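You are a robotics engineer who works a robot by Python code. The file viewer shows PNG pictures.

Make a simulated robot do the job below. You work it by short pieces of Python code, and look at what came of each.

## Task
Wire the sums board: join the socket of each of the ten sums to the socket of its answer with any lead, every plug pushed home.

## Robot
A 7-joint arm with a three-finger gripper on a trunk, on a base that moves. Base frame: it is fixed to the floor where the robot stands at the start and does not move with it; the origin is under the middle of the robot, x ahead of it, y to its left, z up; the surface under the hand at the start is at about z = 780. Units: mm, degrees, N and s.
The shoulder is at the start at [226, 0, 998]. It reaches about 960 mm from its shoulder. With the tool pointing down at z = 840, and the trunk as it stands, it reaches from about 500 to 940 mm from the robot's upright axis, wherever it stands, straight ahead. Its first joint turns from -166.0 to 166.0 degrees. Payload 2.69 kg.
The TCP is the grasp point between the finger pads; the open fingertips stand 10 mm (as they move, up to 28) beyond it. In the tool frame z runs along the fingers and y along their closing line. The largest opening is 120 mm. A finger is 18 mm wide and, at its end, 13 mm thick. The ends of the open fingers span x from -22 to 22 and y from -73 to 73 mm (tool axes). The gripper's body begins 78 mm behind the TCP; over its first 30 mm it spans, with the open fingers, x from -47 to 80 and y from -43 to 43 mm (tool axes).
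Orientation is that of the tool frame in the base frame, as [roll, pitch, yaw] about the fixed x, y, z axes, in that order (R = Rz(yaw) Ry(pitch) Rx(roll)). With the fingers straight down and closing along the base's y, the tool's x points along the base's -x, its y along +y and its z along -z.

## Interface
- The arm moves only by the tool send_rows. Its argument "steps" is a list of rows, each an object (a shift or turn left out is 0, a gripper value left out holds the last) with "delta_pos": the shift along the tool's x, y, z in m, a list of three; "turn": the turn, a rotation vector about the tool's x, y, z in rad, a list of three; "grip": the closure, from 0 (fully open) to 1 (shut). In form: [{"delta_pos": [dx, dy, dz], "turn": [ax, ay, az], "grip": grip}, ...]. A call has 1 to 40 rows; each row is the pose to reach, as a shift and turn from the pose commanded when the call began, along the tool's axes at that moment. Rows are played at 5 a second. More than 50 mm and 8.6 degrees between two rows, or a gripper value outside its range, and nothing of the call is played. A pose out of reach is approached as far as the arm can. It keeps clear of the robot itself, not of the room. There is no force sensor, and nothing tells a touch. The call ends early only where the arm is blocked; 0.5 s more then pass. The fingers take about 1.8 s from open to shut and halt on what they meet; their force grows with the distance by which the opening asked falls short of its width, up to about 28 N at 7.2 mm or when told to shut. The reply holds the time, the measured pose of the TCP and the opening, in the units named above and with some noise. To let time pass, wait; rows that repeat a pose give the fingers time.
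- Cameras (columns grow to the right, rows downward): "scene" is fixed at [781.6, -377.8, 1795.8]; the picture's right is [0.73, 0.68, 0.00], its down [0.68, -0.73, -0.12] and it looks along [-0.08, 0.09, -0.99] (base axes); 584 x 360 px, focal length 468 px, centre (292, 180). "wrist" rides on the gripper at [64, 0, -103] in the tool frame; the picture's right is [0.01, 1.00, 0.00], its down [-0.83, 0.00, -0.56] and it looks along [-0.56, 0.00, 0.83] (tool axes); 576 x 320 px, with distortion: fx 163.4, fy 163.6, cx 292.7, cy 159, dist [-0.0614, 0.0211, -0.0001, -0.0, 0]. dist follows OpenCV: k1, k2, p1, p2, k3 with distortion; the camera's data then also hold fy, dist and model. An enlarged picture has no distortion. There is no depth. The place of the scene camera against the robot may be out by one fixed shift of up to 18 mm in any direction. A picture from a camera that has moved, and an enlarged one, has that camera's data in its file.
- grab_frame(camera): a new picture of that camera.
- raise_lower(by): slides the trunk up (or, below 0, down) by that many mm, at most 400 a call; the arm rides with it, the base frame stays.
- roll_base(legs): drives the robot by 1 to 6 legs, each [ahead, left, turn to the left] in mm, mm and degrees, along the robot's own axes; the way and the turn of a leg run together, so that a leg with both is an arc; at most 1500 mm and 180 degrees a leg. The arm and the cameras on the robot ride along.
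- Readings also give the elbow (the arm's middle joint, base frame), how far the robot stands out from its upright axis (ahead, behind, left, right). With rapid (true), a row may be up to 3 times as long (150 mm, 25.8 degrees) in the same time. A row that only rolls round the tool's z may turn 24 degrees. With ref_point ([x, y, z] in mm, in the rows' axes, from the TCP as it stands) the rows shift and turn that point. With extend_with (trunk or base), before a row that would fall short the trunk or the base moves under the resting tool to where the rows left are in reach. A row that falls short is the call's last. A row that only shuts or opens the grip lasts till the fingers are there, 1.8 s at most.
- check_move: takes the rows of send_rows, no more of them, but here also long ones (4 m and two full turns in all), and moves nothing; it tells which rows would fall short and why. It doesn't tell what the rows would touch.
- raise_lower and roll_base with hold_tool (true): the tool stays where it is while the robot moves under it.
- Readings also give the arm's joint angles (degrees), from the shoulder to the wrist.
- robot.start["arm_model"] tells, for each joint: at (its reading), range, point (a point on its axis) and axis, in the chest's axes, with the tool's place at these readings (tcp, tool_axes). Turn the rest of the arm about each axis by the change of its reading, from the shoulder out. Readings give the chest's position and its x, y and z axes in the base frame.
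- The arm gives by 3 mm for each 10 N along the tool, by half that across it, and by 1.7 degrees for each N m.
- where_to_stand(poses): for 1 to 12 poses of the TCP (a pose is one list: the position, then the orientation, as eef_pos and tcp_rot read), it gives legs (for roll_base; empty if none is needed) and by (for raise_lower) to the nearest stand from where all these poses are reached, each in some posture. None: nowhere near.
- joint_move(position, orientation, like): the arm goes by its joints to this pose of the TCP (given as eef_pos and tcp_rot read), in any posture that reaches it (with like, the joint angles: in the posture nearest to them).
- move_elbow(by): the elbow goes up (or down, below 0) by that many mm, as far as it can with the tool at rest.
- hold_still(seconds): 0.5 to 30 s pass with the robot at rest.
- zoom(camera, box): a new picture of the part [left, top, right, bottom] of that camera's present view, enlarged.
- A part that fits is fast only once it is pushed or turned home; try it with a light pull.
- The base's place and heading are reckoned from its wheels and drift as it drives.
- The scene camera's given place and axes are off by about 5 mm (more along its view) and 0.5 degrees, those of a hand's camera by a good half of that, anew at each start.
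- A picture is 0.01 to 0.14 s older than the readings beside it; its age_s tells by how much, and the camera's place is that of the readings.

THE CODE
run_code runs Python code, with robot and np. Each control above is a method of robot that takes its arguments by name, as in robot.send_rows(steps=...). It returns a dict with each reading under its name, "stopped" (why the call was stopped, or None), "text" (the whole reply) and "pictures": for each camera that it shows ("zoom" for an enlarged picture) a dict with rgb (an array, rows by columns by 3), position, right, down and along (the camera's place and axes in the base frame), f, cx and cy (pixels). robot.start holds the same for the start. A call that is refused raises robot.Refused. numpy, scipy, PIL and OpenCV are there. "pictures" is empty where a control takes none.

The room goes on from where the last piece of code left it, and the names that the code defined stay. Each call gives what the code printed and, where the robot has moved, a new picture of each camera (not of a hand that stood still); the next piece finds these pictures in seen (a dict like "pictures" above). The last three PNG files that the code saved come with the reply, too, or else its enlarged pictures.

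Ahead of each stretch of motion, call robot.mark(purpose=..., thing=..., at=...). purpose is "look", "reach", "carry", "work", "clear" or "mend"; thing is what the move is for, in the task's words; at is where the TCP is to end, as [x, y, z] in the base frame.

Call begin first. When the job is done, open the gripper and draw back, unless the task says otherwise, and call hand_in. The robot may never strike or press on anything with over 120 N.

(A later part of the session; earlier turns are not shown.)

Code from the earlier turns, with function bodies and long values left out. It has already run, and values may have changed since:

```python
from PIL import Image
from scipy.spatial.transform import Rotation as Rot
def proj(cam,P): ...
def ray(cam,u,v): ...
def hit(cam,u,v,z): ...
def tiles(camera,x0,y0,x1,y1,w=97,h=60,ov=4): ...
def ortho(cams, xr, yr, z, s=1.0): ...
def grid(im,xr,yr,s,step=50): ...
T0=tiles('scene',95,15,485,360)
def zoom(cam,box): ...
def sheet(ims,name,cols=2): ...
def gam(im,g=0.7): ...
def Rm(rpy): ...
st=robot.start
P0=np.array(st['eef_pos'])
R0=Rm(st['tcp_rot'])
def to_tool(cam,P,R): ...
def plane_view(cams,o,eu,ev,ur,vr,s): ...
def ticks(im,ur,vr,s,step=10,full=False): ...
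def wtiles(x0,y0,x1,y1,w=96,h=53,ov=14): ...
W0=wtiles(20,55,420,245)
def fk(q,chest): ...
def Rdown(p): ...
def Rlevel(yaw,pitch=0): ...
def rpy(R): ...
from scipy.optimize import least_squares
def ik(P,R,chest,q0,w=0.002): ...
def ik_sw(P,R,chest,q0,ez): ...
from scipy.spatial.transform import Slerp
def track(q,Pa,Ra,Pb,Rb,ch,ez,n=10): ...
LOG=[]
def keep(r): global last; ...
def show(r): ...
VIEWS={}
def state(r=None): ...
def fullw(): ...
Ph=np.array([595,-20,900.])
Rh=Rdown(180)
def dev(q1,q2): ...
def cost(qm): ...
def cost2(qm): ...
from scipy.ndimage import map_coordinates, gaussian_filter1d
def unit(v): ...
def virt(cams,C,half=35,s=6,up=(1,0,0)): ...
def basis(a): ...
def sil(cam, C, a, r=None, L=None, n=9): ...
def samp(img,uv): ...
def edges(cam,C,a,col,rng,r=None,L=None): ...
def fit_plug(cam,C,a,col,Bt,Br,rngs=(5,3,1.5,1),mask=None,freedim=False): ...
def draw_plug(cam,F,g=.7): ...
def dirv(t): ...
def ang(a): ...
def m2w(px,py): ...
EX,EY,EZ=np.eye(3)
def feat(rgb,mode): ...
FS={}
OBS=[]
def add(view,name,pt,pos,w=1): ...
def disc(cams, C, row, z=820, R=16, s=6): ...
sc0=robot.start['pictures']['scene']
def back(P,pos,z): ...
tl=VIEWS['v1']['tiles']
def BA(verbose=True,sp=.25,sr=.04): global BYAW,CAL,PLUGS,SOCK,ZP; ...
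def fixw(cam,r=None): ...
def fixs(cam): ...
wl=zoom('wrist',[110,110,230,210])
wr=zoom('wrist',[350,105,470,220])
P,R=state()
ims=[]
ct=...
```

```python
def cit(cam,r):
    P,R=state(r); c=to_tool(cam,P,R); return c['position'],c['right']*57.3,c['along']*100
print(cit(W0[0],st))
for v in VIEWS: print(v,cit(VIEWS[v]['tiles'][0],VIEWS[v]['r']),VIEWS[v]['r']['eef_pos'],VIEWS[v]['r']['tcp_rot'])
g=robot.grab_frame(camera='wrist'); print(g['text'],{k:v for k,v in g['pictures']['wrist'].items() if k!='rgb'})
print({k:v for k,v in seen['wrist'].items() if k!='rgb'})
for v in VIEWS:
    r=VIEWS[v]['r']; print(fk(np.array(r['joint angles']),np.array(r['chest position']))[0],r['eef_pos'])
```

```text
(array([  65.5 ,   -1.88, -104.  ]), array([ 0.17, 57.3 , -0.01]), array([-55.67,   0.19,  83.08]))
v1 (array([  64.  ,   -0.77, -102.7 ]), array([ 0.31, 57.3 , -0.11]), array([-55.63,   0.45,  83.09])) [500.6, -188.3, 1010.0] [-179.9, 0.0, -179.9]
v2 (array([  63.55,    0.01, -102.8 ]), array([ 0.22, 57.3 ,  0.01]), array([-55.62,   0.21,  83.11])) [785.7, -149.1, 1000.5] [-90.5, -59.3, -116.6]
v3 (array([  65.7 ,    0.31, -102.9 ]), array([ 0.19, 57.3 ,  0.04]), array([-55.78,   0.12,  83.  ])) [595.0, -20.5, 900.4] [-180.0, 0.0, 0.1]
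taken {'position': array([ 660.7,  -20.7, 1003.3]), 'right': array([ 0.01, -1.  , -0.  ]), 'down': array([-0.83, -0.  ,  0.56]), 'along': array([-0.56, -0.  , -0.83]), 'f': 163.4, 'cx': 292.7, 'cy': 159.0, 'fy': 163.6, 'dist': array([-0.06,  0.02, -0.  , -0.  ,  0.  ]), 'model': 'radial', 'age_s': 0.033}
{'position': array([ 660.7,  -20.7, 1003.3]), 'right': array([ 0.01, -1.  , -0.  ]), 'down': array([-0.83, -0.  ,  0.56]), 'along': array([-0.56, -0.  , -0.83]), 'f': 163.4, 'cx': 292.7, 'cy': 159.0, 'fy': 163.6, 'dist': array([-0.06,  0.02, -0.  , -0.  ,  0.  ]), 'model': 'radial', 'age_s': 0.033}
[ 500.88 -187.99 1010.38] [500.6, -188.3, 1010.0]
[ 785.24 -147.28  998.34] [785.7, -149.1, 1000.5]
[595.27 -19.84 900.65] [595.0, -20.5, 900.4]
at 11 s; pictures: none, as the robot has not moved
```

```python
MP=np.array([64.4,-0.3,-103.0])
_al=unit([-55.66,0.22,83.08]); _rt=unit([0.22,57.3,-0.01]); _rt=unit(_rt-_al*(_rt@_al)); MR=np.stack([_rt,np.cross(_al,_rt),_al],1)
def tool_of(cam):
    Rc=np.stack([cam['right'],cam['down'],cam['along']],1); U,_,Vt=np.linalg.svd(Rc@MR.T); R=U@Vt
    return cam['position']-R@MP,R
def now(): return tool_of(robot.grab_frame(camera='wrist')['pictures']['wrist'])
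def fixw(cam,r=None):
    P,R=tool_of(cam); c=dict(cam); Q=Rot.from_rotvec(np.radians(R@CAL[3:6])).as_matrix()
    c['position']=cam['position']+R@CAL[:3]
    for k in('right','down','along'): c[k]=Q@cam[k]
    return c
CMD=[Ph.copy(),Rh.copy()]
def rows_of(poses,ref):
    P0_,R0_=ref; out=[]
    for P,R,g in poses:
        d={'delta_pos':(R0_.T@(P-P0_)/1000).tolist(),'turn':Rot.from_matrix(R0_.T@R).as_rotvec().tolist()}
        if g is not None: d['grip']=float(np.clip(g,0,1))
        out.append(d)
    return out
def play(poses,ref=None,check=True,quiet=False,**kw):
    # poses are wanted true poses; ref is the pose taken to match the command in force
    ref=ref or now()
    for i in range(0,len(poses),40):
        part=poses[i:i+40]; rows=rows_of(part,ref)
        if check:
            c=robot.check_move(steps=rows)['text']
            if 'every row is in reach' not in c: print('CHECK:',c); return None
        r=keep(robot.send_rows(steps=rows,**kw)); ref=(part[-1][0],part[-1][1])
        if r['stopped']: print('STOPPED',r['text']); break
    global AIM; AIM=ref
    P,R=now()
    if not quiet: print('t',r['time_s'],'tcp',P,'err',P-ref[0],'rot err',np.degrees(Rot.from_matrix(R@ref[1].T).as_rotvec()),'w',r['width'],'q',r['joint angles'],'elbow',r['elbow'])
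    return r
def line(Pa,Ra,Pb,Rb,n,g0=None,g1=None,ease=True):
    sl=Slerp([0,1],Rot.from_matrix([Ra,Rb])); out=[]
    for t in np.linspace(0,1,n+1)[1:]:
        s=(t*t*(3-2*t)) if ease else t
        out.append((Pa+(np.array(Pb)-Pa)*s,sl(min(s,1)).as_matrix(),None if g1 is None else (g1 if g0 is None else g0+(g1-g0)*t)))
    return out
ZT=ZP-6
robot.mark(purpose='reach',thing='red lead, first plug',at=[607,-18,810])
P,R=now(); C=PLUGS['red_r']; Rg=Rdown(180.2)
Pg=np.array([C[0],C[1],ZT+28+22])+Rg[:,0]*14
r=play(line(P,R,Pg,Rg,8,0,.81)+[(Pg,Rg,.81)])
a=zoom('wrist',[240,100,340,200]); b=zoom('scene',[300,10,400,90])
sheet([gam(a['rgb']),gam(b['rgb'])],'c.png')
```

```text
t 12.8 tcp [605.82 -17.54 831.05] err [-0.91  0.17  0.3 ] rot err [-0.19  0.04 -0.03] w 22.7 q [-90.5, 94.2, 81.3, 126.1, -98.8, -94.5, 143.6] elbow [295.2, 166.4, 1029.8]
at 13 s; pictures: scene, wrist, c.png
```

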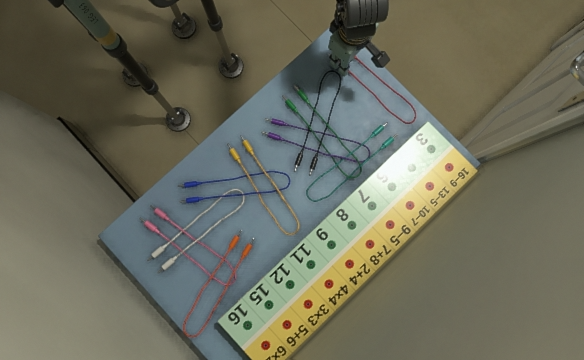

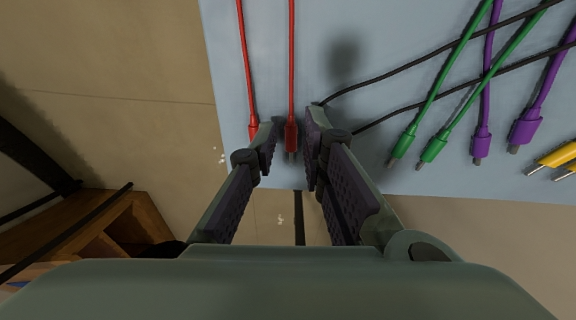

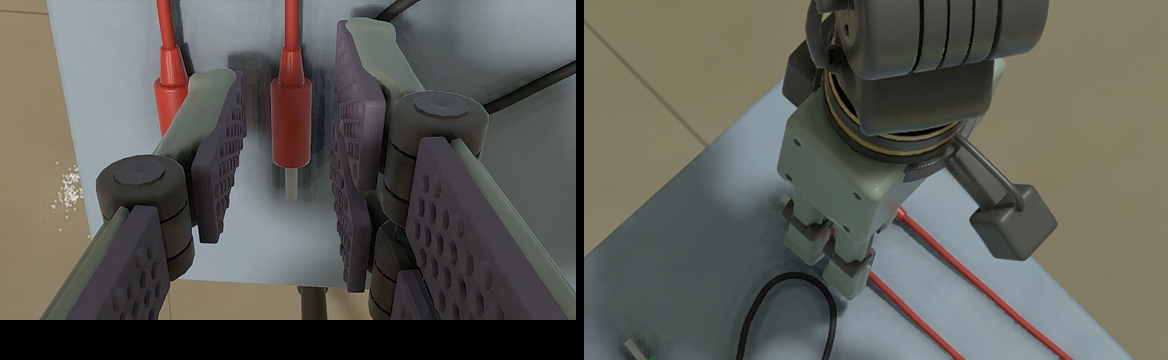

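```python
P,R=now()
a=zoom('wrist',[255,100,335,145]); ct=to_tool(fixw(a),P,R); print(ct['position'])
ims=[ticks(gam(plane_view([ct],[x,0,0],EY,-EZ,(-30,30),(-40,0),9),.5),(-30,30),(-40,0),9,5) for x in (9,22)]
b=zoom('wrist',[250,105,340,170]); vb=fixw(b)
F=fit_plug(vb,PLUGS['red_r'],dirv(180),'red',[EX,EY],[EZ],rngs=(2,1,1)); print(F['C'],ang(F['a']),F['rms'],PLUGS['red_r'])
F2=fit_plug(vb,PLUGS['red_r'],dirv(180),'red',[EX,EY],[EZ],rngs=(2,1,1),freedim=True); print(F2['r'],F2['L'])
VIEWS['v4']=dict(tiles=wtiles(215,0,560,165),r=LOG[-1])
sheet(ims+[gam(a['rgb'],.5),draw_plug(vb,F)],'s.png')
# board edge to socket distances from the scene view
TS=[fixs(c) for c in T0]
u=dirv(BYAW); v=np.array([u[1],-u[0],0])
im=plane_view(TS,SOCK[0,5],v,-u,(-60,60),(-55,115),5)
Image.fromarray(ticks(im,(-60,60),(-55,115),5)).save('b.png')
```

```text
[ 56.09   2.68 -98.17]
[591.13 -18.57 786.75] -179.46013401814903 0.27950268721068955 [592.73 -17.76 786.75]
5.769033613733839 25.60590182380956
at 13 s; pictures: s.png, b.png
```

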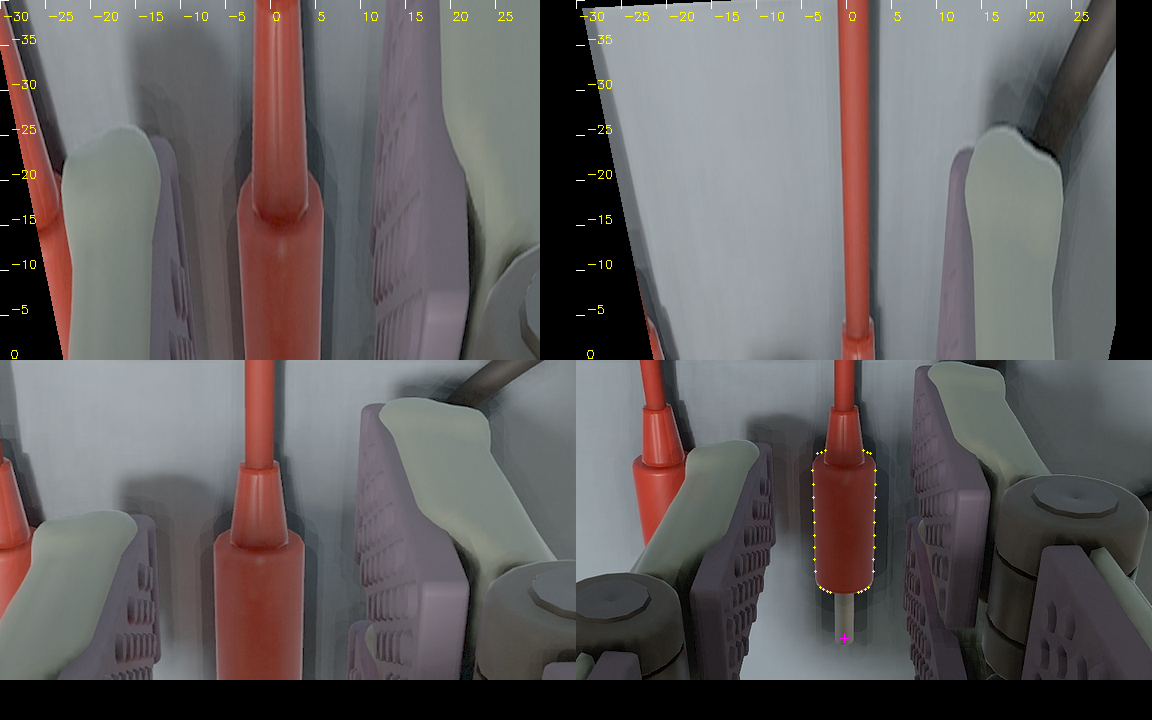

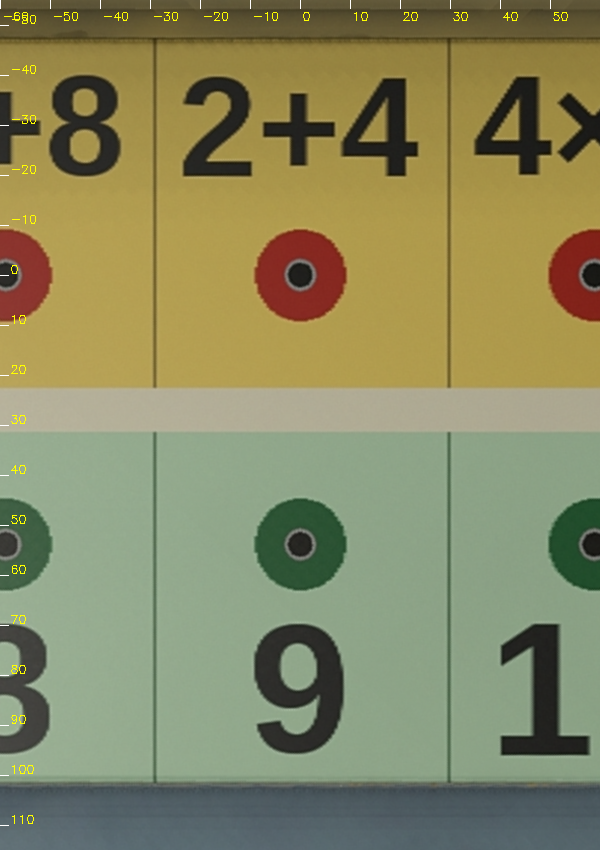

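```python
tl=VIEWS['v4']['tiles']; ims=[]
tf=[fixw(c) for c in tl]
def unfix(F,cf,craw):
    # the ray to F in the corrected camera, put back into the reported camera's frame
    d=F-cf['position']; loc=[d@cf[k] for k in('right','down','along')]
    return craw['position']+sum(l*craw[k] for l,k in zip(loc,('right','down','along')))
for k in ['red_r','green_l','green_r','purple_l','purple_r','yellow_l']:
    v=virt(tf,PLUGS[k],32,4); F=fit_plug(v,PLUGS[k],FS[k]['a'],k.split('_')[0],[EX,EY],[EZ],rngs=(3,2,1),freedim=True)
    print(k,F['C']-PLUGS[k],round(F['r'],2),round(F['L'],2),round(F['rms'],2)); ims.append(draw_plug(v,F))
    if F['rms']<.25 and abs(F['L']-26)<1.3: add('v4',k,unfix(F['C'],tf[0],tl[0]),tl[0]['position'])
sheet(ims,'a.png',6)
print(cit(tl[0],VIEWS['v4']['r']))
BA(sp=.5,sr=.08)
BA(sp=.05,sr=.01)
```

```text
red_r [-1.78 -0.79  0.  ] 5.78 25.71 0.06
green_l [-1.77 -1.71  0.  ] 5.69 25.76 0.1
green_r [-1.27 -2.86  0.  ] 5.72 28.33 0.1
purple_l [-1.94 -1.45  0.  ] 5.76 25.23 0.07
purple_r [-1.85 -1.47  0.  ] 5.75 25.38 0.05
yellow_l [-1.9  -1.74  0.  ] 5.86 25.76 0.18
(array([  64.02,    0.79, -104.01]), array([ 0.18, 57.3 , -0.  ]), array([-55.58,   0.19,  83.13]))
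wrist [-8.04  2.95  4.53  0.37  0.03 -0.39] [0.47 0.41 0.58 0.06 0.08 0.07]
scene [ 0.36 -6.74 -0.51  0.52 -0.23  0.31] [1.66 1.27 2.42 0.05 0.09 0.08]
plug z 787.7412665963726 0.8960800247498975
board [871.89 -36.43  -3.42 820.5   58.72  53.64] [0.93 0.6  0.08 0.79 0.18 0.17]
v1 [ 0.37  0.08  0.03 -0.01  0.03 -0.06] res 0.12 0.55
v2 [-0.22 -0.44  0.12 -0.03  0.04  0.01] res 0.05 0.1
v3 [-0.69 -0.18  0.1   0.02  0.05  0.  ] res 0.07 0.13
v4 [ 0.5   0.58 -0.25 -0.01 -0.04  0.03] res 0.1 0.26
scene res 0.07100719612139327
wrist [-7.85  2.66  4.97  0.38 -0.05 -0.46] [0.26 0.14 0.24 0.02 0.04 0.02]
scene [-0.02 -6.29  0.06  0.51 -0.29  0.39] [1.33 0.87 0.79 0.05 0.08 0.02]
plug z 787.4400587277123 0.349116292230225
board [872.14 -35.85  -3.35 820.57  58.76  53.69] [0.31 0.12 0.02 0.21 0.06 0.08]
v1 [ 0.02  0.   -0.01  0.    0.   -0.01] res 0.13 0.64
v2 [-0.02  0.01  0.03 -0.01  0.    0.01] res 0.09 0.14
v3 [-0.36 -0.06  0.07 -0.02  0.03 -0.01] res 0.22 0.43
v4 [ 0.33  0.05 -0.09  0.01 -0.02  0.01] res 0.37 0.55
scene res 0.0829991710325865
at 13 s; pictures: a.png
```

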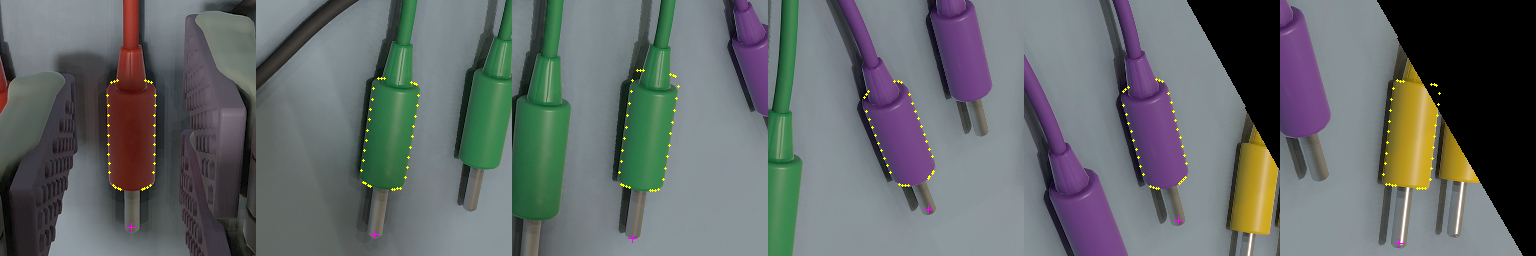

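```python
BA(verbose=False,sp=.45,sr=.04); print(CAL,ZP,SOCK[0,0])
def advance(rows):
    global CMD
    d=rows[-1]; P,R=CMD
    CMD=[P+R@np.array(d['delta_pos'])*1000, R@Rot.from_rotvec(d['turn']).as_matrix()]
# rebuild the exact command chain
Pv3,Rv3=tool_of(VIEWS['v3']['tiles'][0]); CMD=[Ph.copy(),Rh.copy()]; advance(rows_of([(Pg,Rg,None)],(Pv3,Rv3)))
print('CMD',CMD[0],'eef',last['eef_pos'],'cam',now()[0])
ERR=[]
def meas():
    P,R=now(); return (P+np.array(last['eef_pos']))/2,R
def play(poses,check=True,quiet=False,**kw):
    global CMD
    for i in range(0,len(poses),40):
        part=poses[i:i+40]; rows=rows_of(part,CMD)
        if check:
            c=robot.check_move(steps=rows)['text']
            if 'every row is in reach' not in c: print('CHECK:',c); raise RuntimeError('reach')
        r=keep(robot.send_rows(steps=rows,**kw)); advance(rows)
        if r['stopped']:
            print('STOPPED',r['text']); CMD=list(meas()); raise RuntimeError('stopped')
    P,R=meas(); ERR.append((CMD[0],P-CMD[0]))
    if not quiet: print('t',r['time_s'],'cmd',CMD[0],'err',P-CMD[0],'rot err',np.degrees(Rot.from_matrix(R@CMD[1].T).as_rotvec()),'w',r['width'],'q',r['joint angles'],'elbow',r['elbow'])
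    return r
Pa=CMD[0].copy(); Ra=CMD[1].copy()
Pd=np.array([Pa[0]-.5,Pa[1]-.5,807.7])
play(line(Pa,Ra,Pd,Ra,4,.84,.84)+[(Pd,Ra,.84)])
a=zoom('wrist',[250,110,340,180])
play([(Pd,Ra,1.0)])
b=zoom('wrist',[250,110,340,180])
sheet([gam(a['rgb'],.5),gam(b['rgb'],.5)],'s.png')
def inhand(z,col,C0=(-14,0,21),a0=(-1,0,0),Bt=(EX,EY),Br=(EZ,),**kw):
    P,R=tool_of(z); ct=to_tool(fixw(z),P,R)
    F=fit_plug(ct,np.array(C0,float),np.array(a0,float),col,list(Bt),list(Br),**kw); return F,ct
for z in (a,b):
    F,ct=inhand(z,'red',rngs=(3,2,1)); print(F['C'],F['a'],F['rms'])
```

```text
[-7.97  2.89  4.46  0.39  0.02 -0.4   0.16 -6.65 -0.04  0.52 -0.25  0.34] 787.7100935288468 [925.58 -39.41 820.57]
CMD [605.68 -16.78 830.37] eef [606.1, -16.5, 830.1] cam [605.82 -17.54 831.05]
t 13.9 cmd [605.18 -17.28 807.7 ] err [-0.18  0.25  2.84] rot err [-0.33 -0.03  0.05] w 18.8 q [-90.7, 92.4, 83.7, 126.9, -96.0, -93.4, 143.4] elbow [296.7, 168.6, 1018.3]
t 14.8 cmd [605.18 -17.28 807.7 ] err [ 0.01 -2.13  1.79] rot err [-0.11 -0.3  -0.09] w 11.9 q [-90.6, 92.4, 83.8, 127.3, -95.7, -93.2, 143.1] elbow [296.7, 168.6, 1018.3]
[-10.91  -0.18  21.  ] [-1.    0.01  0.  ] 0.33174825771862515
[-11.58   0.36  21.  ] [-1.   -0.03  0.  ] 0.3422147249485077
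at 15 s; pictures: scene, wrist, s.png
```

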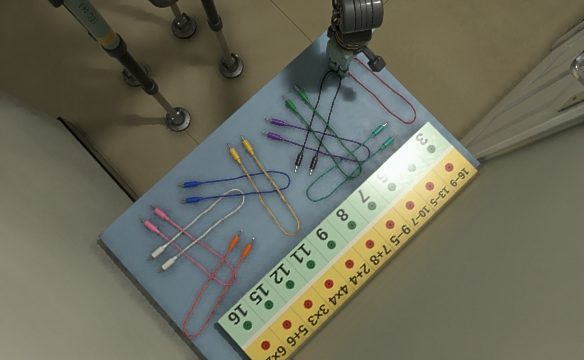

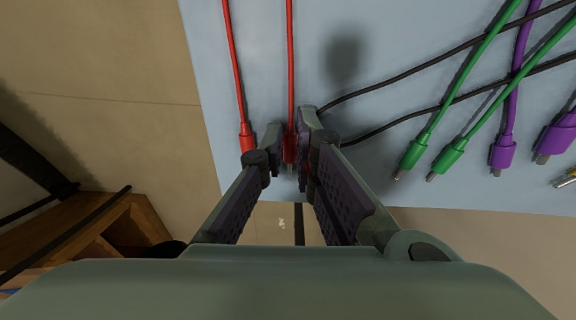

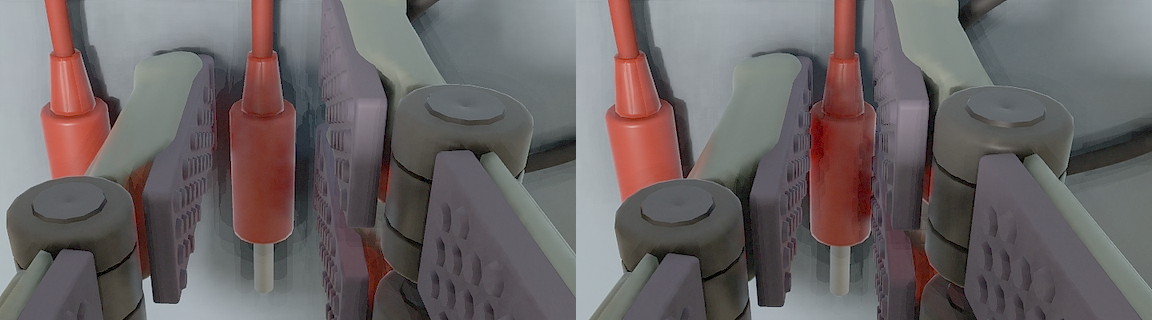

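```python
from scipy.interpolate import CubicSpline, PchipInterpolator
def flow(way,g=None,vmax=40,amax=7.6,minrows=3):
    # smooth rows through waypoints [(P,R),...], starting at the command in force
    Ps=[CMD[0]]+[np.array(w[0],float) for w in way]; Rs=[CMD[1]]+[w[1] for w in way]
    seg=[max(np.linalg.norm(Ps[i+1]-Ps[i])/vmax,np.degrees(Rot.from_matrix(Rs[i].T@Rs[i+1]).magnitude())/amax,.05) for i in range(len(way))]
    T=np.r_[0,np.cumsum(seg)]; cs=PchipInterpolator(T,np.array(Ps)); sl=Slerp(T,Rot.from_matrix(Rs))
    tt=np.linspace(0,T[-1],400); pp=cs(tt); rr=sl(tt)
    ds=np.maximum(np.linalg.norm(np.diff(pp,axis=0),axis=1)/vmax,np.degrees((rr[:-1].inv()*rr[1:]).magnitude())/amax)+1e-9
    S=np.r_[0,np.cumsum(ds)]; n=max(int(np.ceil(S[-1]+1.5)),minrows)
    w=np.ones(n); w[0]=.55; w[-1]=.3; w[-2]=min(w[-2],.7) if n>2 else w[-2]
    s=np.cumsum(w)/w.sum()*S[-1]; t=np.clip(np.interp(s,S,tt),0,T[-1])
    return [(cs(x),sl(x).as_matrix(),(g(i/(n-1)) if callable(g) else g)) for i,x in enumerate(t)]
def tcp_for(tip,R,tip_t): return np.array(tip)-R@np.array(tip_t)
TIP=np.array([-41.5,0.4,23.5]); RL=Rlevel(BYAW)
S=SOCK[0,0]
Pt=tcp_for(S+[0,0,28],RL,TIP); print(Pt)
robot.mark(purpose='carry',thing='red plug to the socket of 16-9',at=tcp_for(S-[0,0,15],RL,TIP).tolist())
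Pa,Ra=CMD
rows=flow([(Pa+[5,0,35],Ra),(np.array([720,-45,900.]),Rlevel(BYAW,52)),(Pt+[-30,0,15],Rlevel(BYAW,8)),(Pt,RL)],1.0)
print(len(rows)); play(rows)
a=zoom('wrist',[245,110,345,210]); 
def szoom(P,w=97):
    uv,_=proj(fixs(sc0),np.array(P,float)); h=w*360/584
    x=np.clip(uv[0]-w/2,0,584-w); y=np.clip(uv[1]-h/2,0,360-h)
    return zoom('scene',[x,y,x+w,y+h])
b=szoom(Pt+[0,0,0]); c=szoom(Pt+[-110,0,0],200); d=szoom(Pt+[-80,0,0],97)
sheet([gam(x['rgb'],.6) for x in (a,b,c,d)],'s.png')
```

```text
[902.15 -37.62 890.07]
15
t 18.3 cmd [902.15 -37.62 890.07] err [ 0.6  -0.6   0.81] rot err [-0.07 -0.2  -0.2 ] w 11.9 q [-81.4, 51.9, 81.3, 114.6, -11.3, -29.0, 138.6] elbow [341.4, 87.4, 775.5]
at 19 s; pictures: scene, wrist, s.png
```

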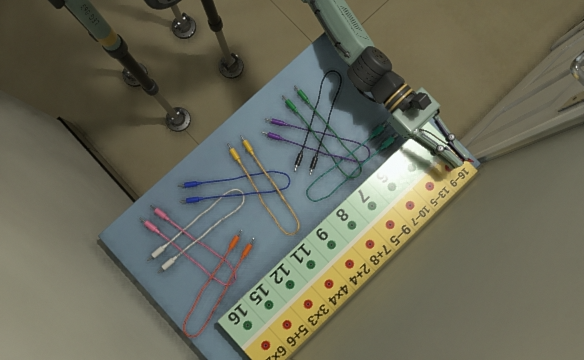

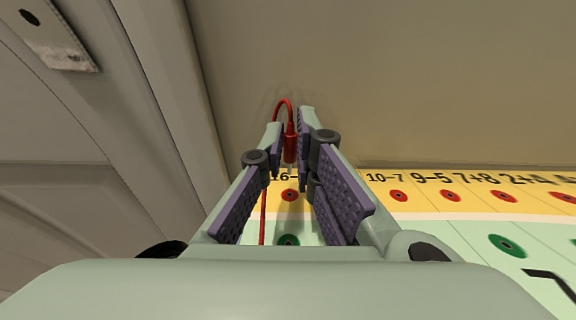

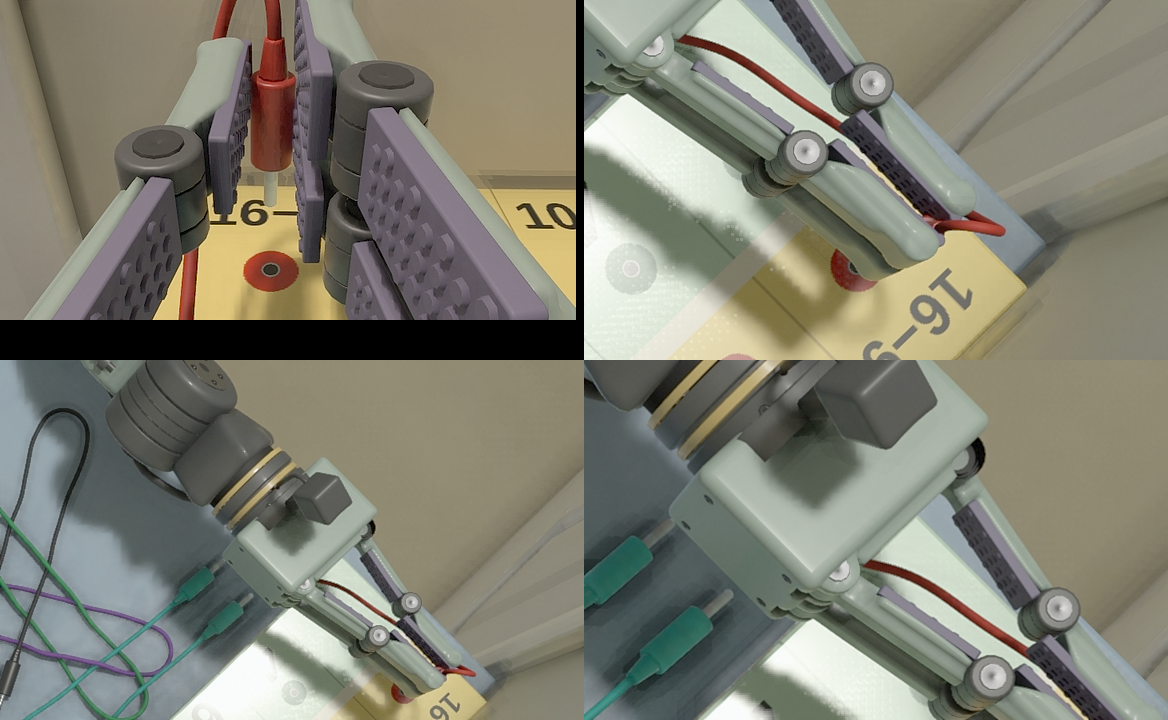

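```python
r=keep(robot.move_elbow(by=170)); show(r)
P,R=meas(); print(P-CMD[0])
ts=[fixs(szoom(CMD[0]+[dx,dy,0],97)) for dx,dy in((0,0),(-60,-30),(-60,30),(-120,-30),(-120,30),(-180,0),(-240,0))]
tt=[to_tool(c,*CMD) for c in ts]
ims=[ticks(gam(plane_view(tt,[x,0,0],EY,-EZ,(-80,80),(-50,280),2.8),.6),(-80,80),(-50,280),2.8,20) for x in (30,0,-30)]
sheet(ims,'s.png',3); print(tt[0]['position'])
```

```text
t 20.4 pos [901.5, -35.8, 890.5] rot [-2.7, -89.9, 179.2] w 11.9 q [-80.6, 82.1, 101.9, 114.4, 24.1, -32.6, 75.9] elbow [353.4, 154.9, 944.8] chest [165.0, -189.5, 999.9] stopped None
[-0.34  0.43 -0.09]
[905.68 353.36 -99.61]
at 20 s; pictures: scene, wrist, s.png
```

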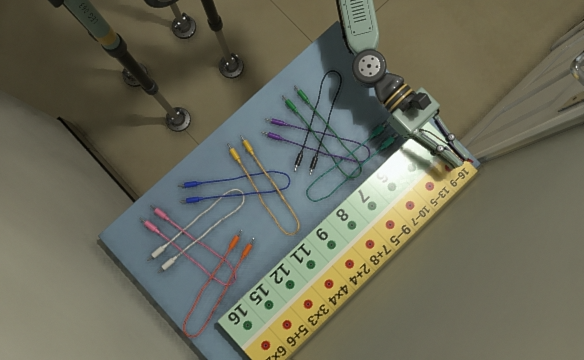

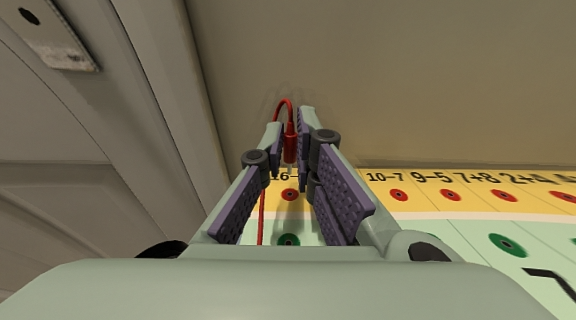

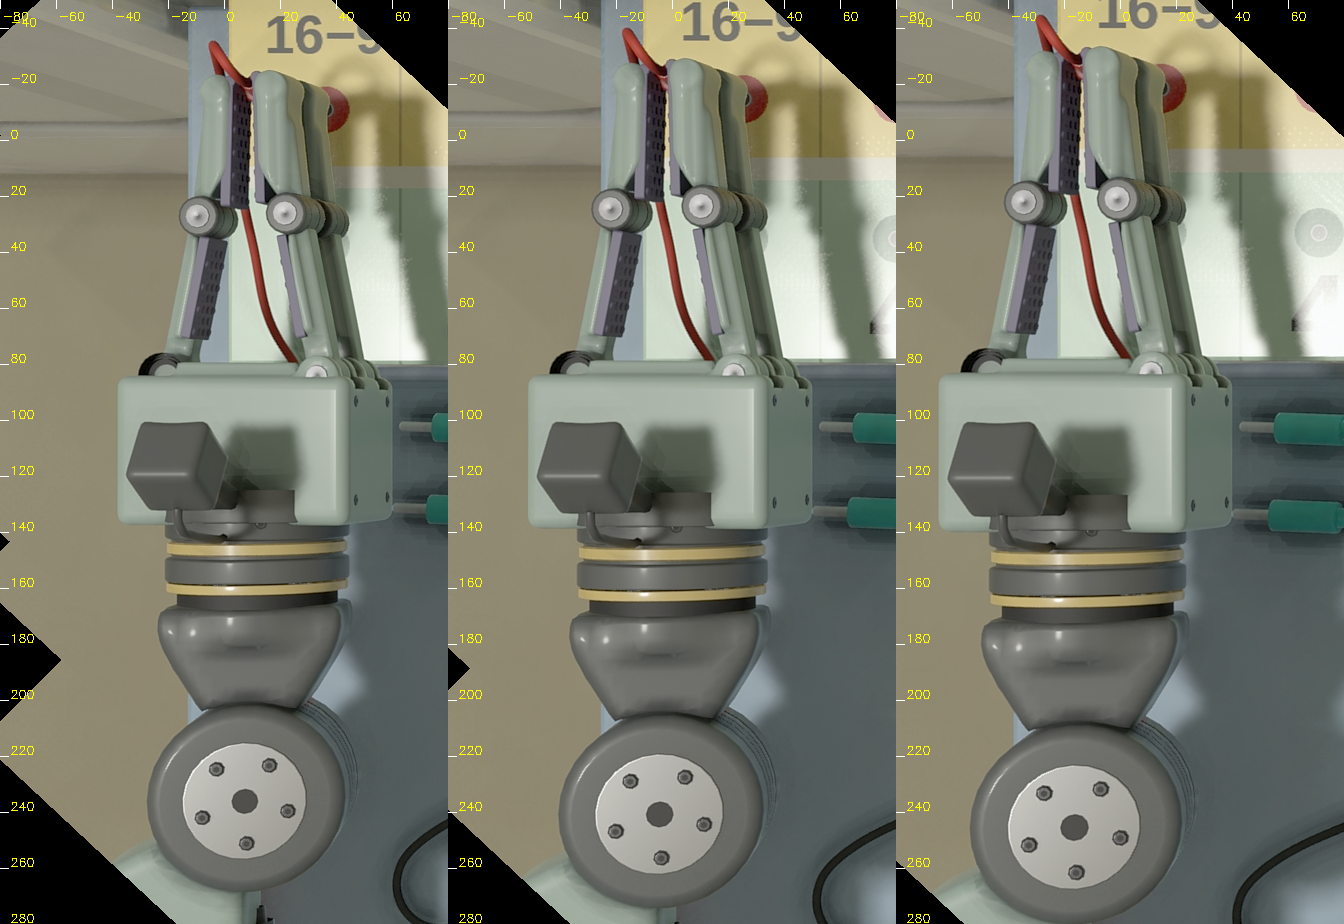

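```python
t0=[to_tool(fixs(c),P0,R0) for c in T0]
im0=ticks(gam(plane_view(t0,[-47,0,0],EY,-EZ,(-70,70),(20,200),4),.6),(-70,70),(20,200),4,10)
im1=ticks(gam(plane_view(tt[:1],[2,0,0],EY,-EZ,(-30,30),(-45,15),10),.5),(-30,30),(-45,15),10,5)
def wz(Pt_,w=96):
    # wrist zoom centred on a point given in tool axes
    cam=robot.grab_frame(camera='wrist')['pictures']['wrist']; P,R=tool_of(cam)
    uv,_=proj(to_tool(fixw(cam),P,R),np.array(Pt_,float)); h=w*320/576
    x=np.clip(uv[0]-w/2,0,576-w); y=np.clip(uv[1]-h/2,0,320-h)
    z=zoom('wrist',[round(x),round(y),round(x)+w,round(y)+int(h)]); P,R=tool_of(z)
    return to_tool(fixw(z),P,R)
ct=wz([-20,0,23.5]); cs_=wz([-60,0,23.5])
for zz in (21,23.5,26):
    F=fit_plug(ct,[-13,0.4,zz],[-1,0,0],'red',[EX,EY],[EZ],rngs=(3,2,1),freedim=True); print(zz,F['C'],F['a'],F['r'],F['L'],F['rms'])
F=fit_plug(ct,[-13,0.4,23.5],[-1,0,0],'red',[EX,EY],[EZ],rngs=(3,2,1))
Image.fromarray(np.vstack([draw_plug(ct,F,.6),gam(cs_['rgb'],.6)])).resize((1152,1280),Image.BICUBIC).save('a.png')
sheet([im0,im1],'s.png')
```

```text
21 [-12.15   0.41  21.  ] [-1.   -0.03  0.  ] 5.658468321150729 24.8883381332103 0.12351389097028725
23.5 [-13.59   0.36  23.5 ] [-1.   -0.02  0.  ] 5.787091714110511 25.406797495829004 0.2019167348760743
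26 [-15.     0.31  26.  ] [-1.   -0.02  0.  ] 5.894634286194492 26.012448291705084 0.22635509046496893
at 20 s; pictures: a.png, s.png
```

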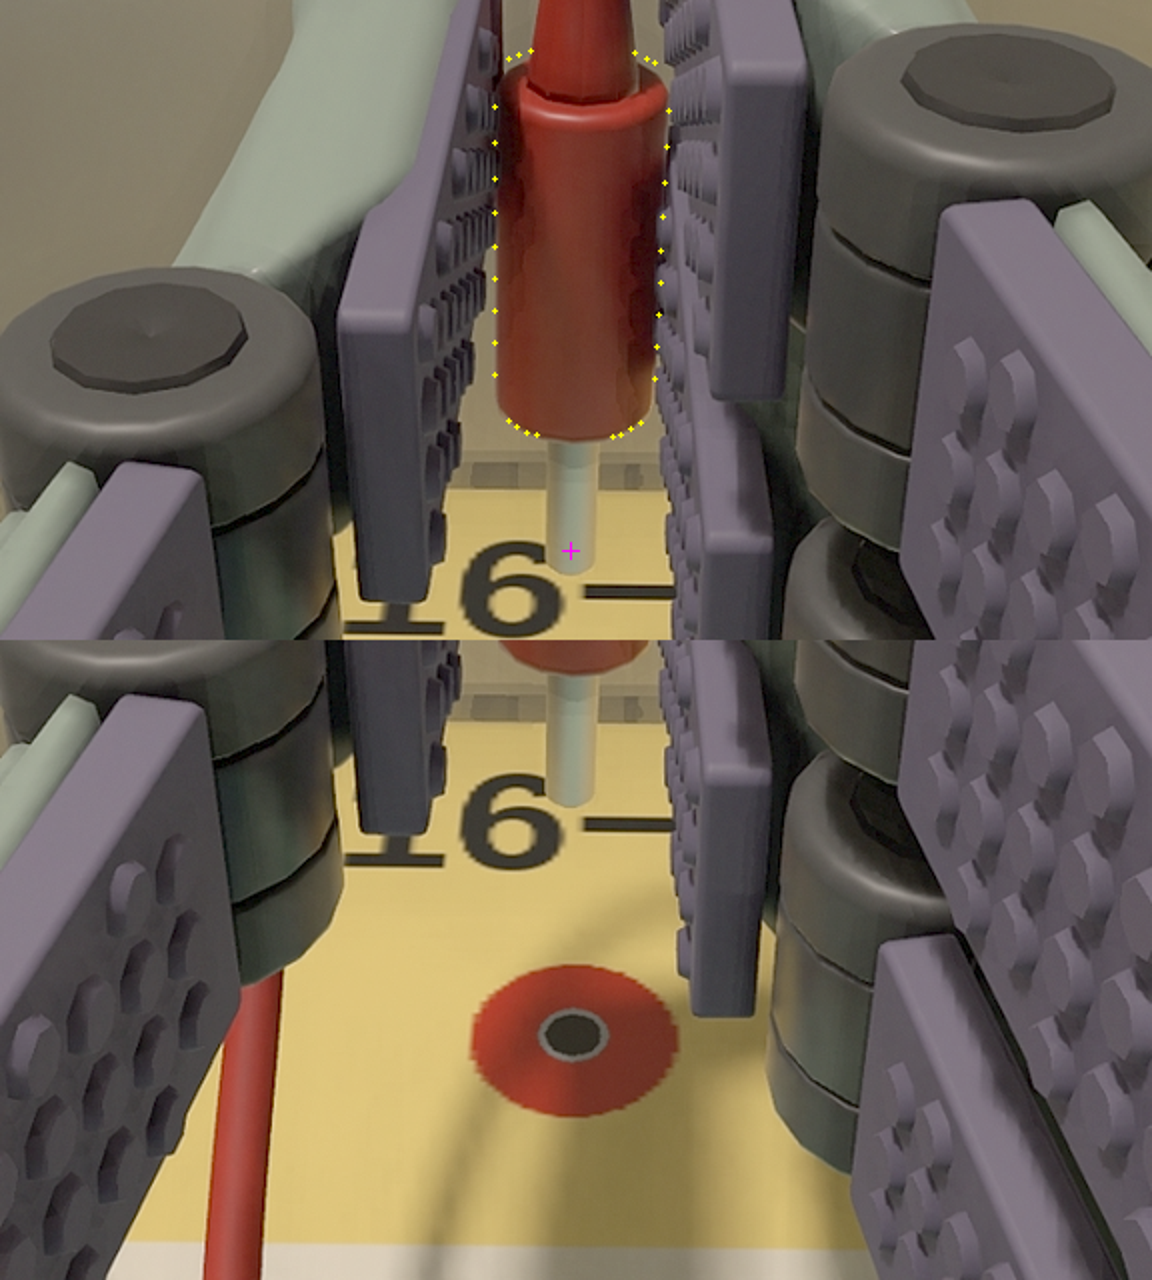

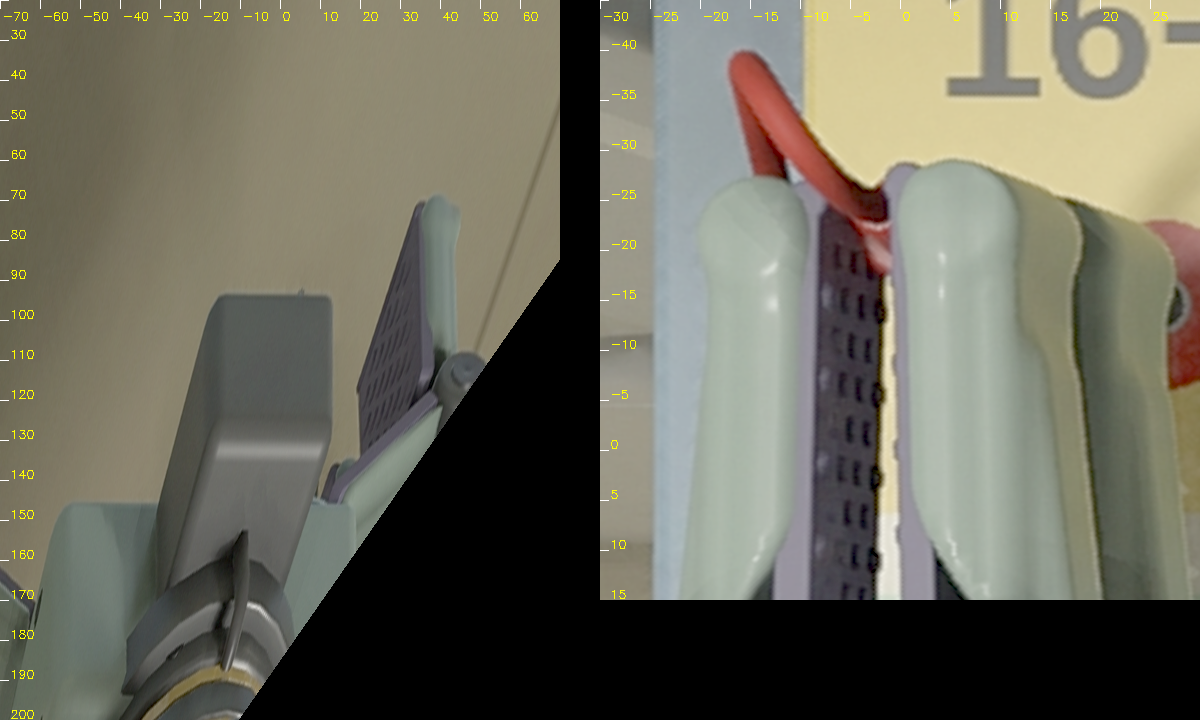

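```python
def wzw(Pw,w=96,cam=None):
    cam=cam or robot.grab_frame(camera='wrist')['pictures']['wrist']
    uv,zz=proj(fixw(cam),np.array(Pw,float)); h=int(w*320/576)
    if zz<20 or not(8<uv[0]<568 and 5<uv[1]<315): return None
    d=unit(np.array(Pw)-cam['position'])
    if d@cam['along']<.42: return None
    x=int(np.clip(uv[0]-w/2,0,576-w)); y=int(np.clip(uv[1]-h/2,0,320-h))
    return fixw(zoom('wrist',[x,y,x+w,y+h]))
ZB=SOCK[0,0,2]
def board_pose(col,verbose=True):
    cam=robot.grab_frame(camera='wrist')['pictures']['wrist']; P,R=tool_of(cam); cf=fixw(cam); obs=[]
    for row in (0,1):
        for c in range(max(0,col-4),min(10,col+5)):
            uv,_=proj(cf,SOCK[row,c])
            if uv[1]>250: continue
            z=wzw(SOCK[row,c],96,cam)
            if z is None: continue
            d=disc([z],SOCK[row,c],row,z=ZB)
            if d and d[3]>(.6 if c==col else .78) and abs(d[1]-9.2)<.45 and np.linalg.norm(d[0]-SOCK[row,c])<5: obs.append((row,c,d[0],d[3]))
    if not obs: print('no discs'); return CMD[0].copy(),CMD[1].copy(),obs
    D=np.array([unit(o[2]-cf['position']) for o in obs]); X=np.array([SOCK[o[0],o[1]] for o in obs])
    Pm=(P+np.array(last['eef_pos'])+2*CMD[0])/4
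    def f(x):
        d=Rot.from_rotvec(np.radians(x[3:])).apply(D)
        return np.r_[np.cross(X-cf['position']-x[:3],d).ravel()/.08,(P+x[:3]-Pm)/.7,x[3:]/.06]
    s=least_squares(f,np.zeros(6),loss='soft_l1',f_scale=2); x=s.x
    Q=Rot.from_rotvec(np.radians(x[3:])).as_matrix(); Pn=cf['position']+x[:3]+Q@(P-cf['position']); Rn=Q@R
    sd=np.sqrt(np.diag(np.linalg.inv(s.jac.T@s.jac)))
    if verbose: print('discs',[(o[0],o[1]) for o in obs],'res',(np.linalg.norm(s.fun[:3*len(obs)].reshape(-1,3),axis=1)*.08).round(2),'tcp-cmd',Pn-CMD[0],'sd',sd[:3],'rot-cmd',np.degrees(Rot.from_matrix(Rn@CMD[1].T).as_rotvec()))
    return Pn,Rn,obs
Pn,Rn,obs=board_pose(0)
F=fit_plug(ct,[-13.8,0.4,24],[-1,0,0],'red',[EX,EY],[EZ],rngs=(2,1,1)); print(F['C'],F['a'])
tip_t=F['C']+F['a']*29; print(tip_t, Pn+Rn@tip_t-S)
Rw=Rot.align_vectors([[0,0,-1]],[Rn@F['a']])[0].as_matrix(); print(np.degrees(Rot.from_matrix(Rw).as_rotvec()))
Rt=Rw@CMD[1]; Pt=S+[0,0,3]-(Rw@Rn)@tip_t-(Pn-CMD[0])
play(line(*CMD,Pt,Rt,4,1,1))
Pn,Rn,obs=board_pose(0); print('tip-socket',Pn+Rn@tip_t-S)
ct=wz([-30,0,24]); 
Image.fromarray(gam(ct['rgb'],.6)).resize((1152,640),Image.BICUBIC).save('a.png')
```

```text
discs [(0, 0), (0, 2), (0, 3), (0, 4), (1, 0), (1, 3)] res [0.09 0.08 0.02 0.02 0.12 0.08] tcp-cmd [-0.29 -0.26  0.59] sd [0.17 0.14 0.18] rot-cmd [-0.03 -0.15 -0.14]
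[-13.68   0.36  24.  ] [-1.   -0.02  0.  ]
[-42.67  -0.18  24.  ] [ 0.36  0.21 27.49]
[-1.02  0.21  0.  ]
t 21.4 cmd [901.95 -37.06 865.65] err [ 1.17 -0.76 -0.87] rot err [-0.11 -0.   -0.1 ] w 11.9 q [-80.8, 78.5, 103.0, 113.1, 27.1, -31.6, 75.5] elbow [354.7, 151.8, 919.6]
discs [(0, 0), (0, 2), (0, 3), (0, 4), (1, 0), (1, 2), (1, 3)] res [0.04 0.07 0.06 0.03 0.04 0.03 0.09] tcp-cmd [ 0.19 -0.96  0.45] sd [0.14 0.1  0.14] rot-cmd [-0.16  0.04 -0.15]
tip-socket [ 0.33 -0.81  2.77]
at 21 s; pictures: scene, wrist, a.png
```

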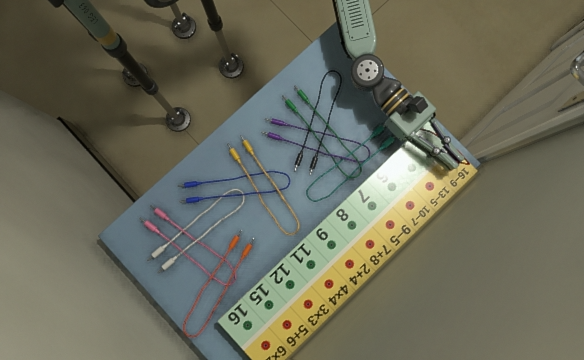

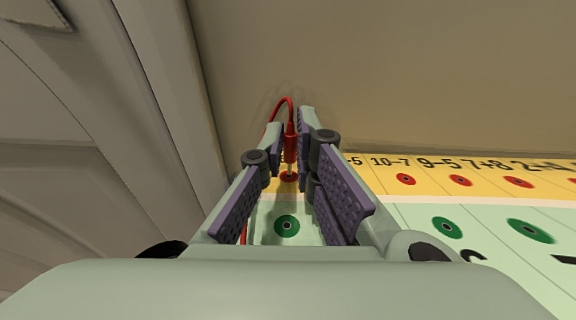

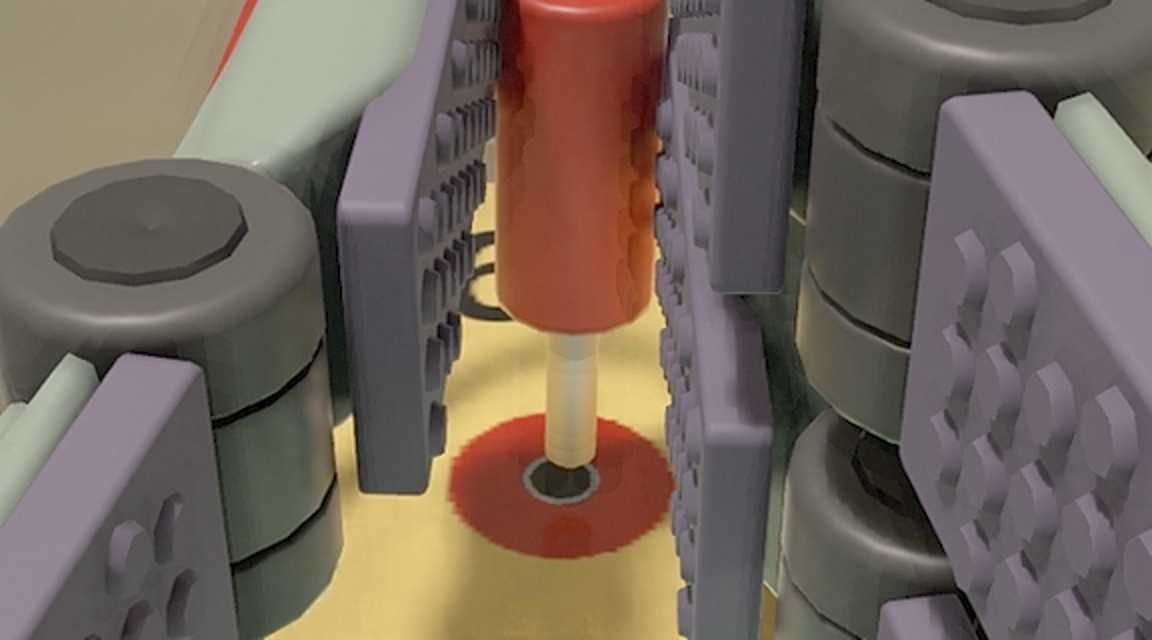

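```python
def avgz(Pt_,w=48,n=6):
    cs=[wz(Pt_,w) for i in range(n)]; c=dict(cs[0]); c['rgb']=np.mean([x['rgb'] for x in cs],0); return c
c=avgz([-45,0,24],48)
# view on the upright plane through the socket, in tool axes
St=Rn.T@(S-Pn); print(St)
im=plane_view([c],St,EY,-EX,(-12,12),(-14,12),30).astype(float)
lo,hi=np.percentile(im[400:,:,0],[3,70]); e=np.clip((im[...,0]-lo)/(hi-lo),0,1)*255
g=np.clip((im[...,1]-20)/80,0,1)*255
sheet([ticks(im.astype(np.uint8),(-12,12),(-14,12),30,2),ticks(np.stack([e,g,g],-1).astype(np.uint8),(-12,12),(-14,12),30,2)],'a.png')
```

```text
[-45.43  -1.02  23.63]
at 21 s; pictures: a.png
```

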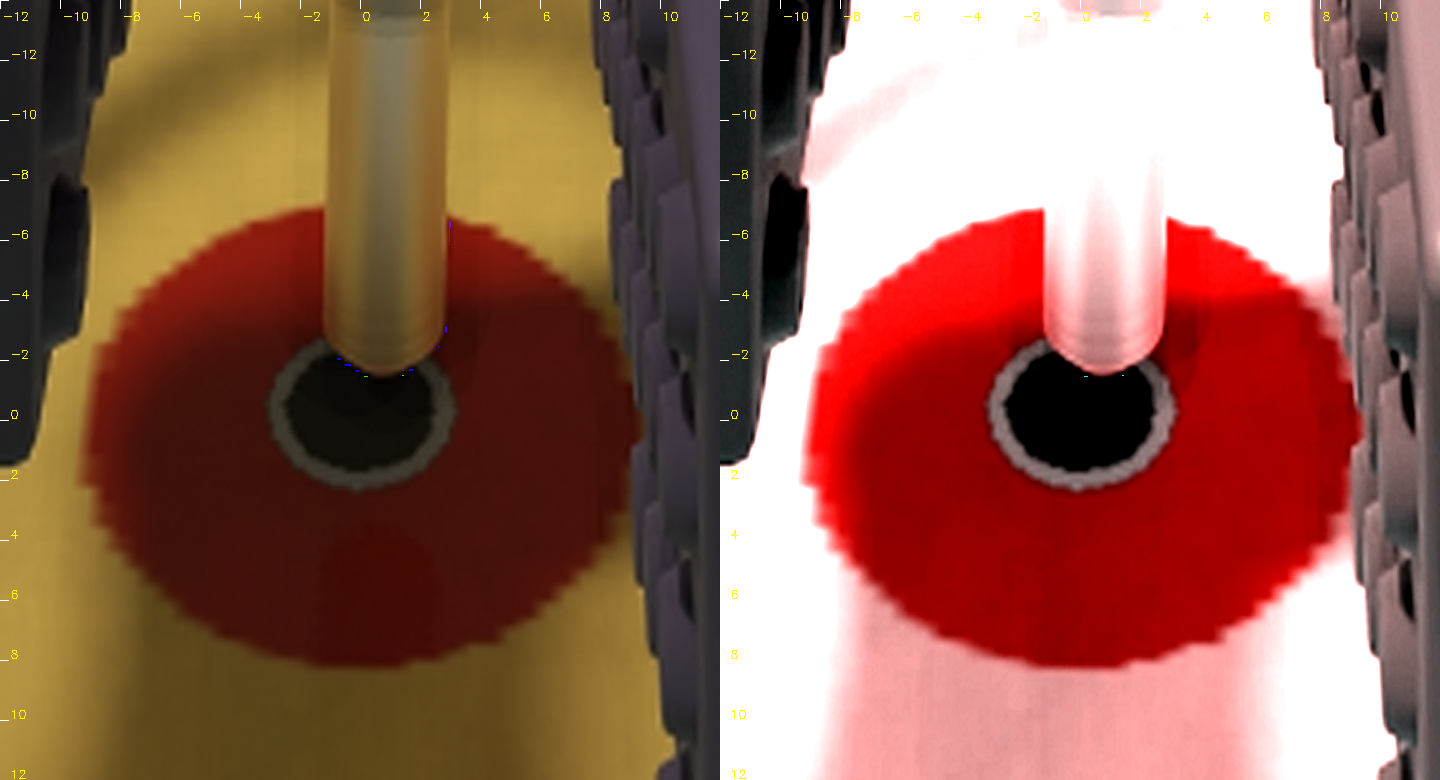

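```python
robot.mark(purpose='work',thing='push the red plug home in the socket of 16-9',at=(CMD[0]-[0,0,20]).tolist())
Pa,Ra=CMD[0].copy(),CMD[1].copy()
P1=Pa+[.45,.8,-1.5]; P2=Pa+[.45,.8,-6.5]
play([(P1,Ra,1),((P1+P2)/2,Ra,1),(P2,Ra,1)])
Pn,Rn,obs=board_pose(0); St=Rn.T@(S-Pn); print('socket in tool',St)
def sockview(St,s=16,n=2):
    c=avgz(St+[14,0,0],84,n); im=plane_view([c],St,EY,-EX,(-14,14),(-50,10),s)
    return ticks(gam(im,.6),(-14,14),(-50,10),s,2)
Image.fromarray(sockview(St)).save('a.png')
ct=wz([-20,0,24]);F=fit_plug(ct,[-13.3,0.4,23.2],[-1,0,0],'red',[EX,EY],[EZ],rngs=(2,1,1)); print(F['C'],F['a'])
```

```text
t 22.2 cmd [902.4  -36.26 859.15] err [0.49 0.13 1.39] rot err [-0.12 -0.12 -0.15] w 11.9 q [-80.9, 77.5, 103.1, 112.5, 28.2, -31.1, 75.4] elbow [352.4, 149.4, 914.1]
discs [(0, 0), (0, 2), (0, 3), (0, 4), (1, 0), (1, 2), (1, 3)] res [0.02 0.05 0.04 0.02 0.01 0.06 0.06] tcp-cmd [ 0.63 -0.62  1.84] sd [0.13 0.1  0.14] rot-cmd [-0.14 -0.1  -0.19]
socket in tool [-40.41   0.29  22.7 ]
[-13.15   0.33  23.2 ] [-1.   -0.02  0.  ]
at 23 s; pictures: scene, wrist, a.png
```

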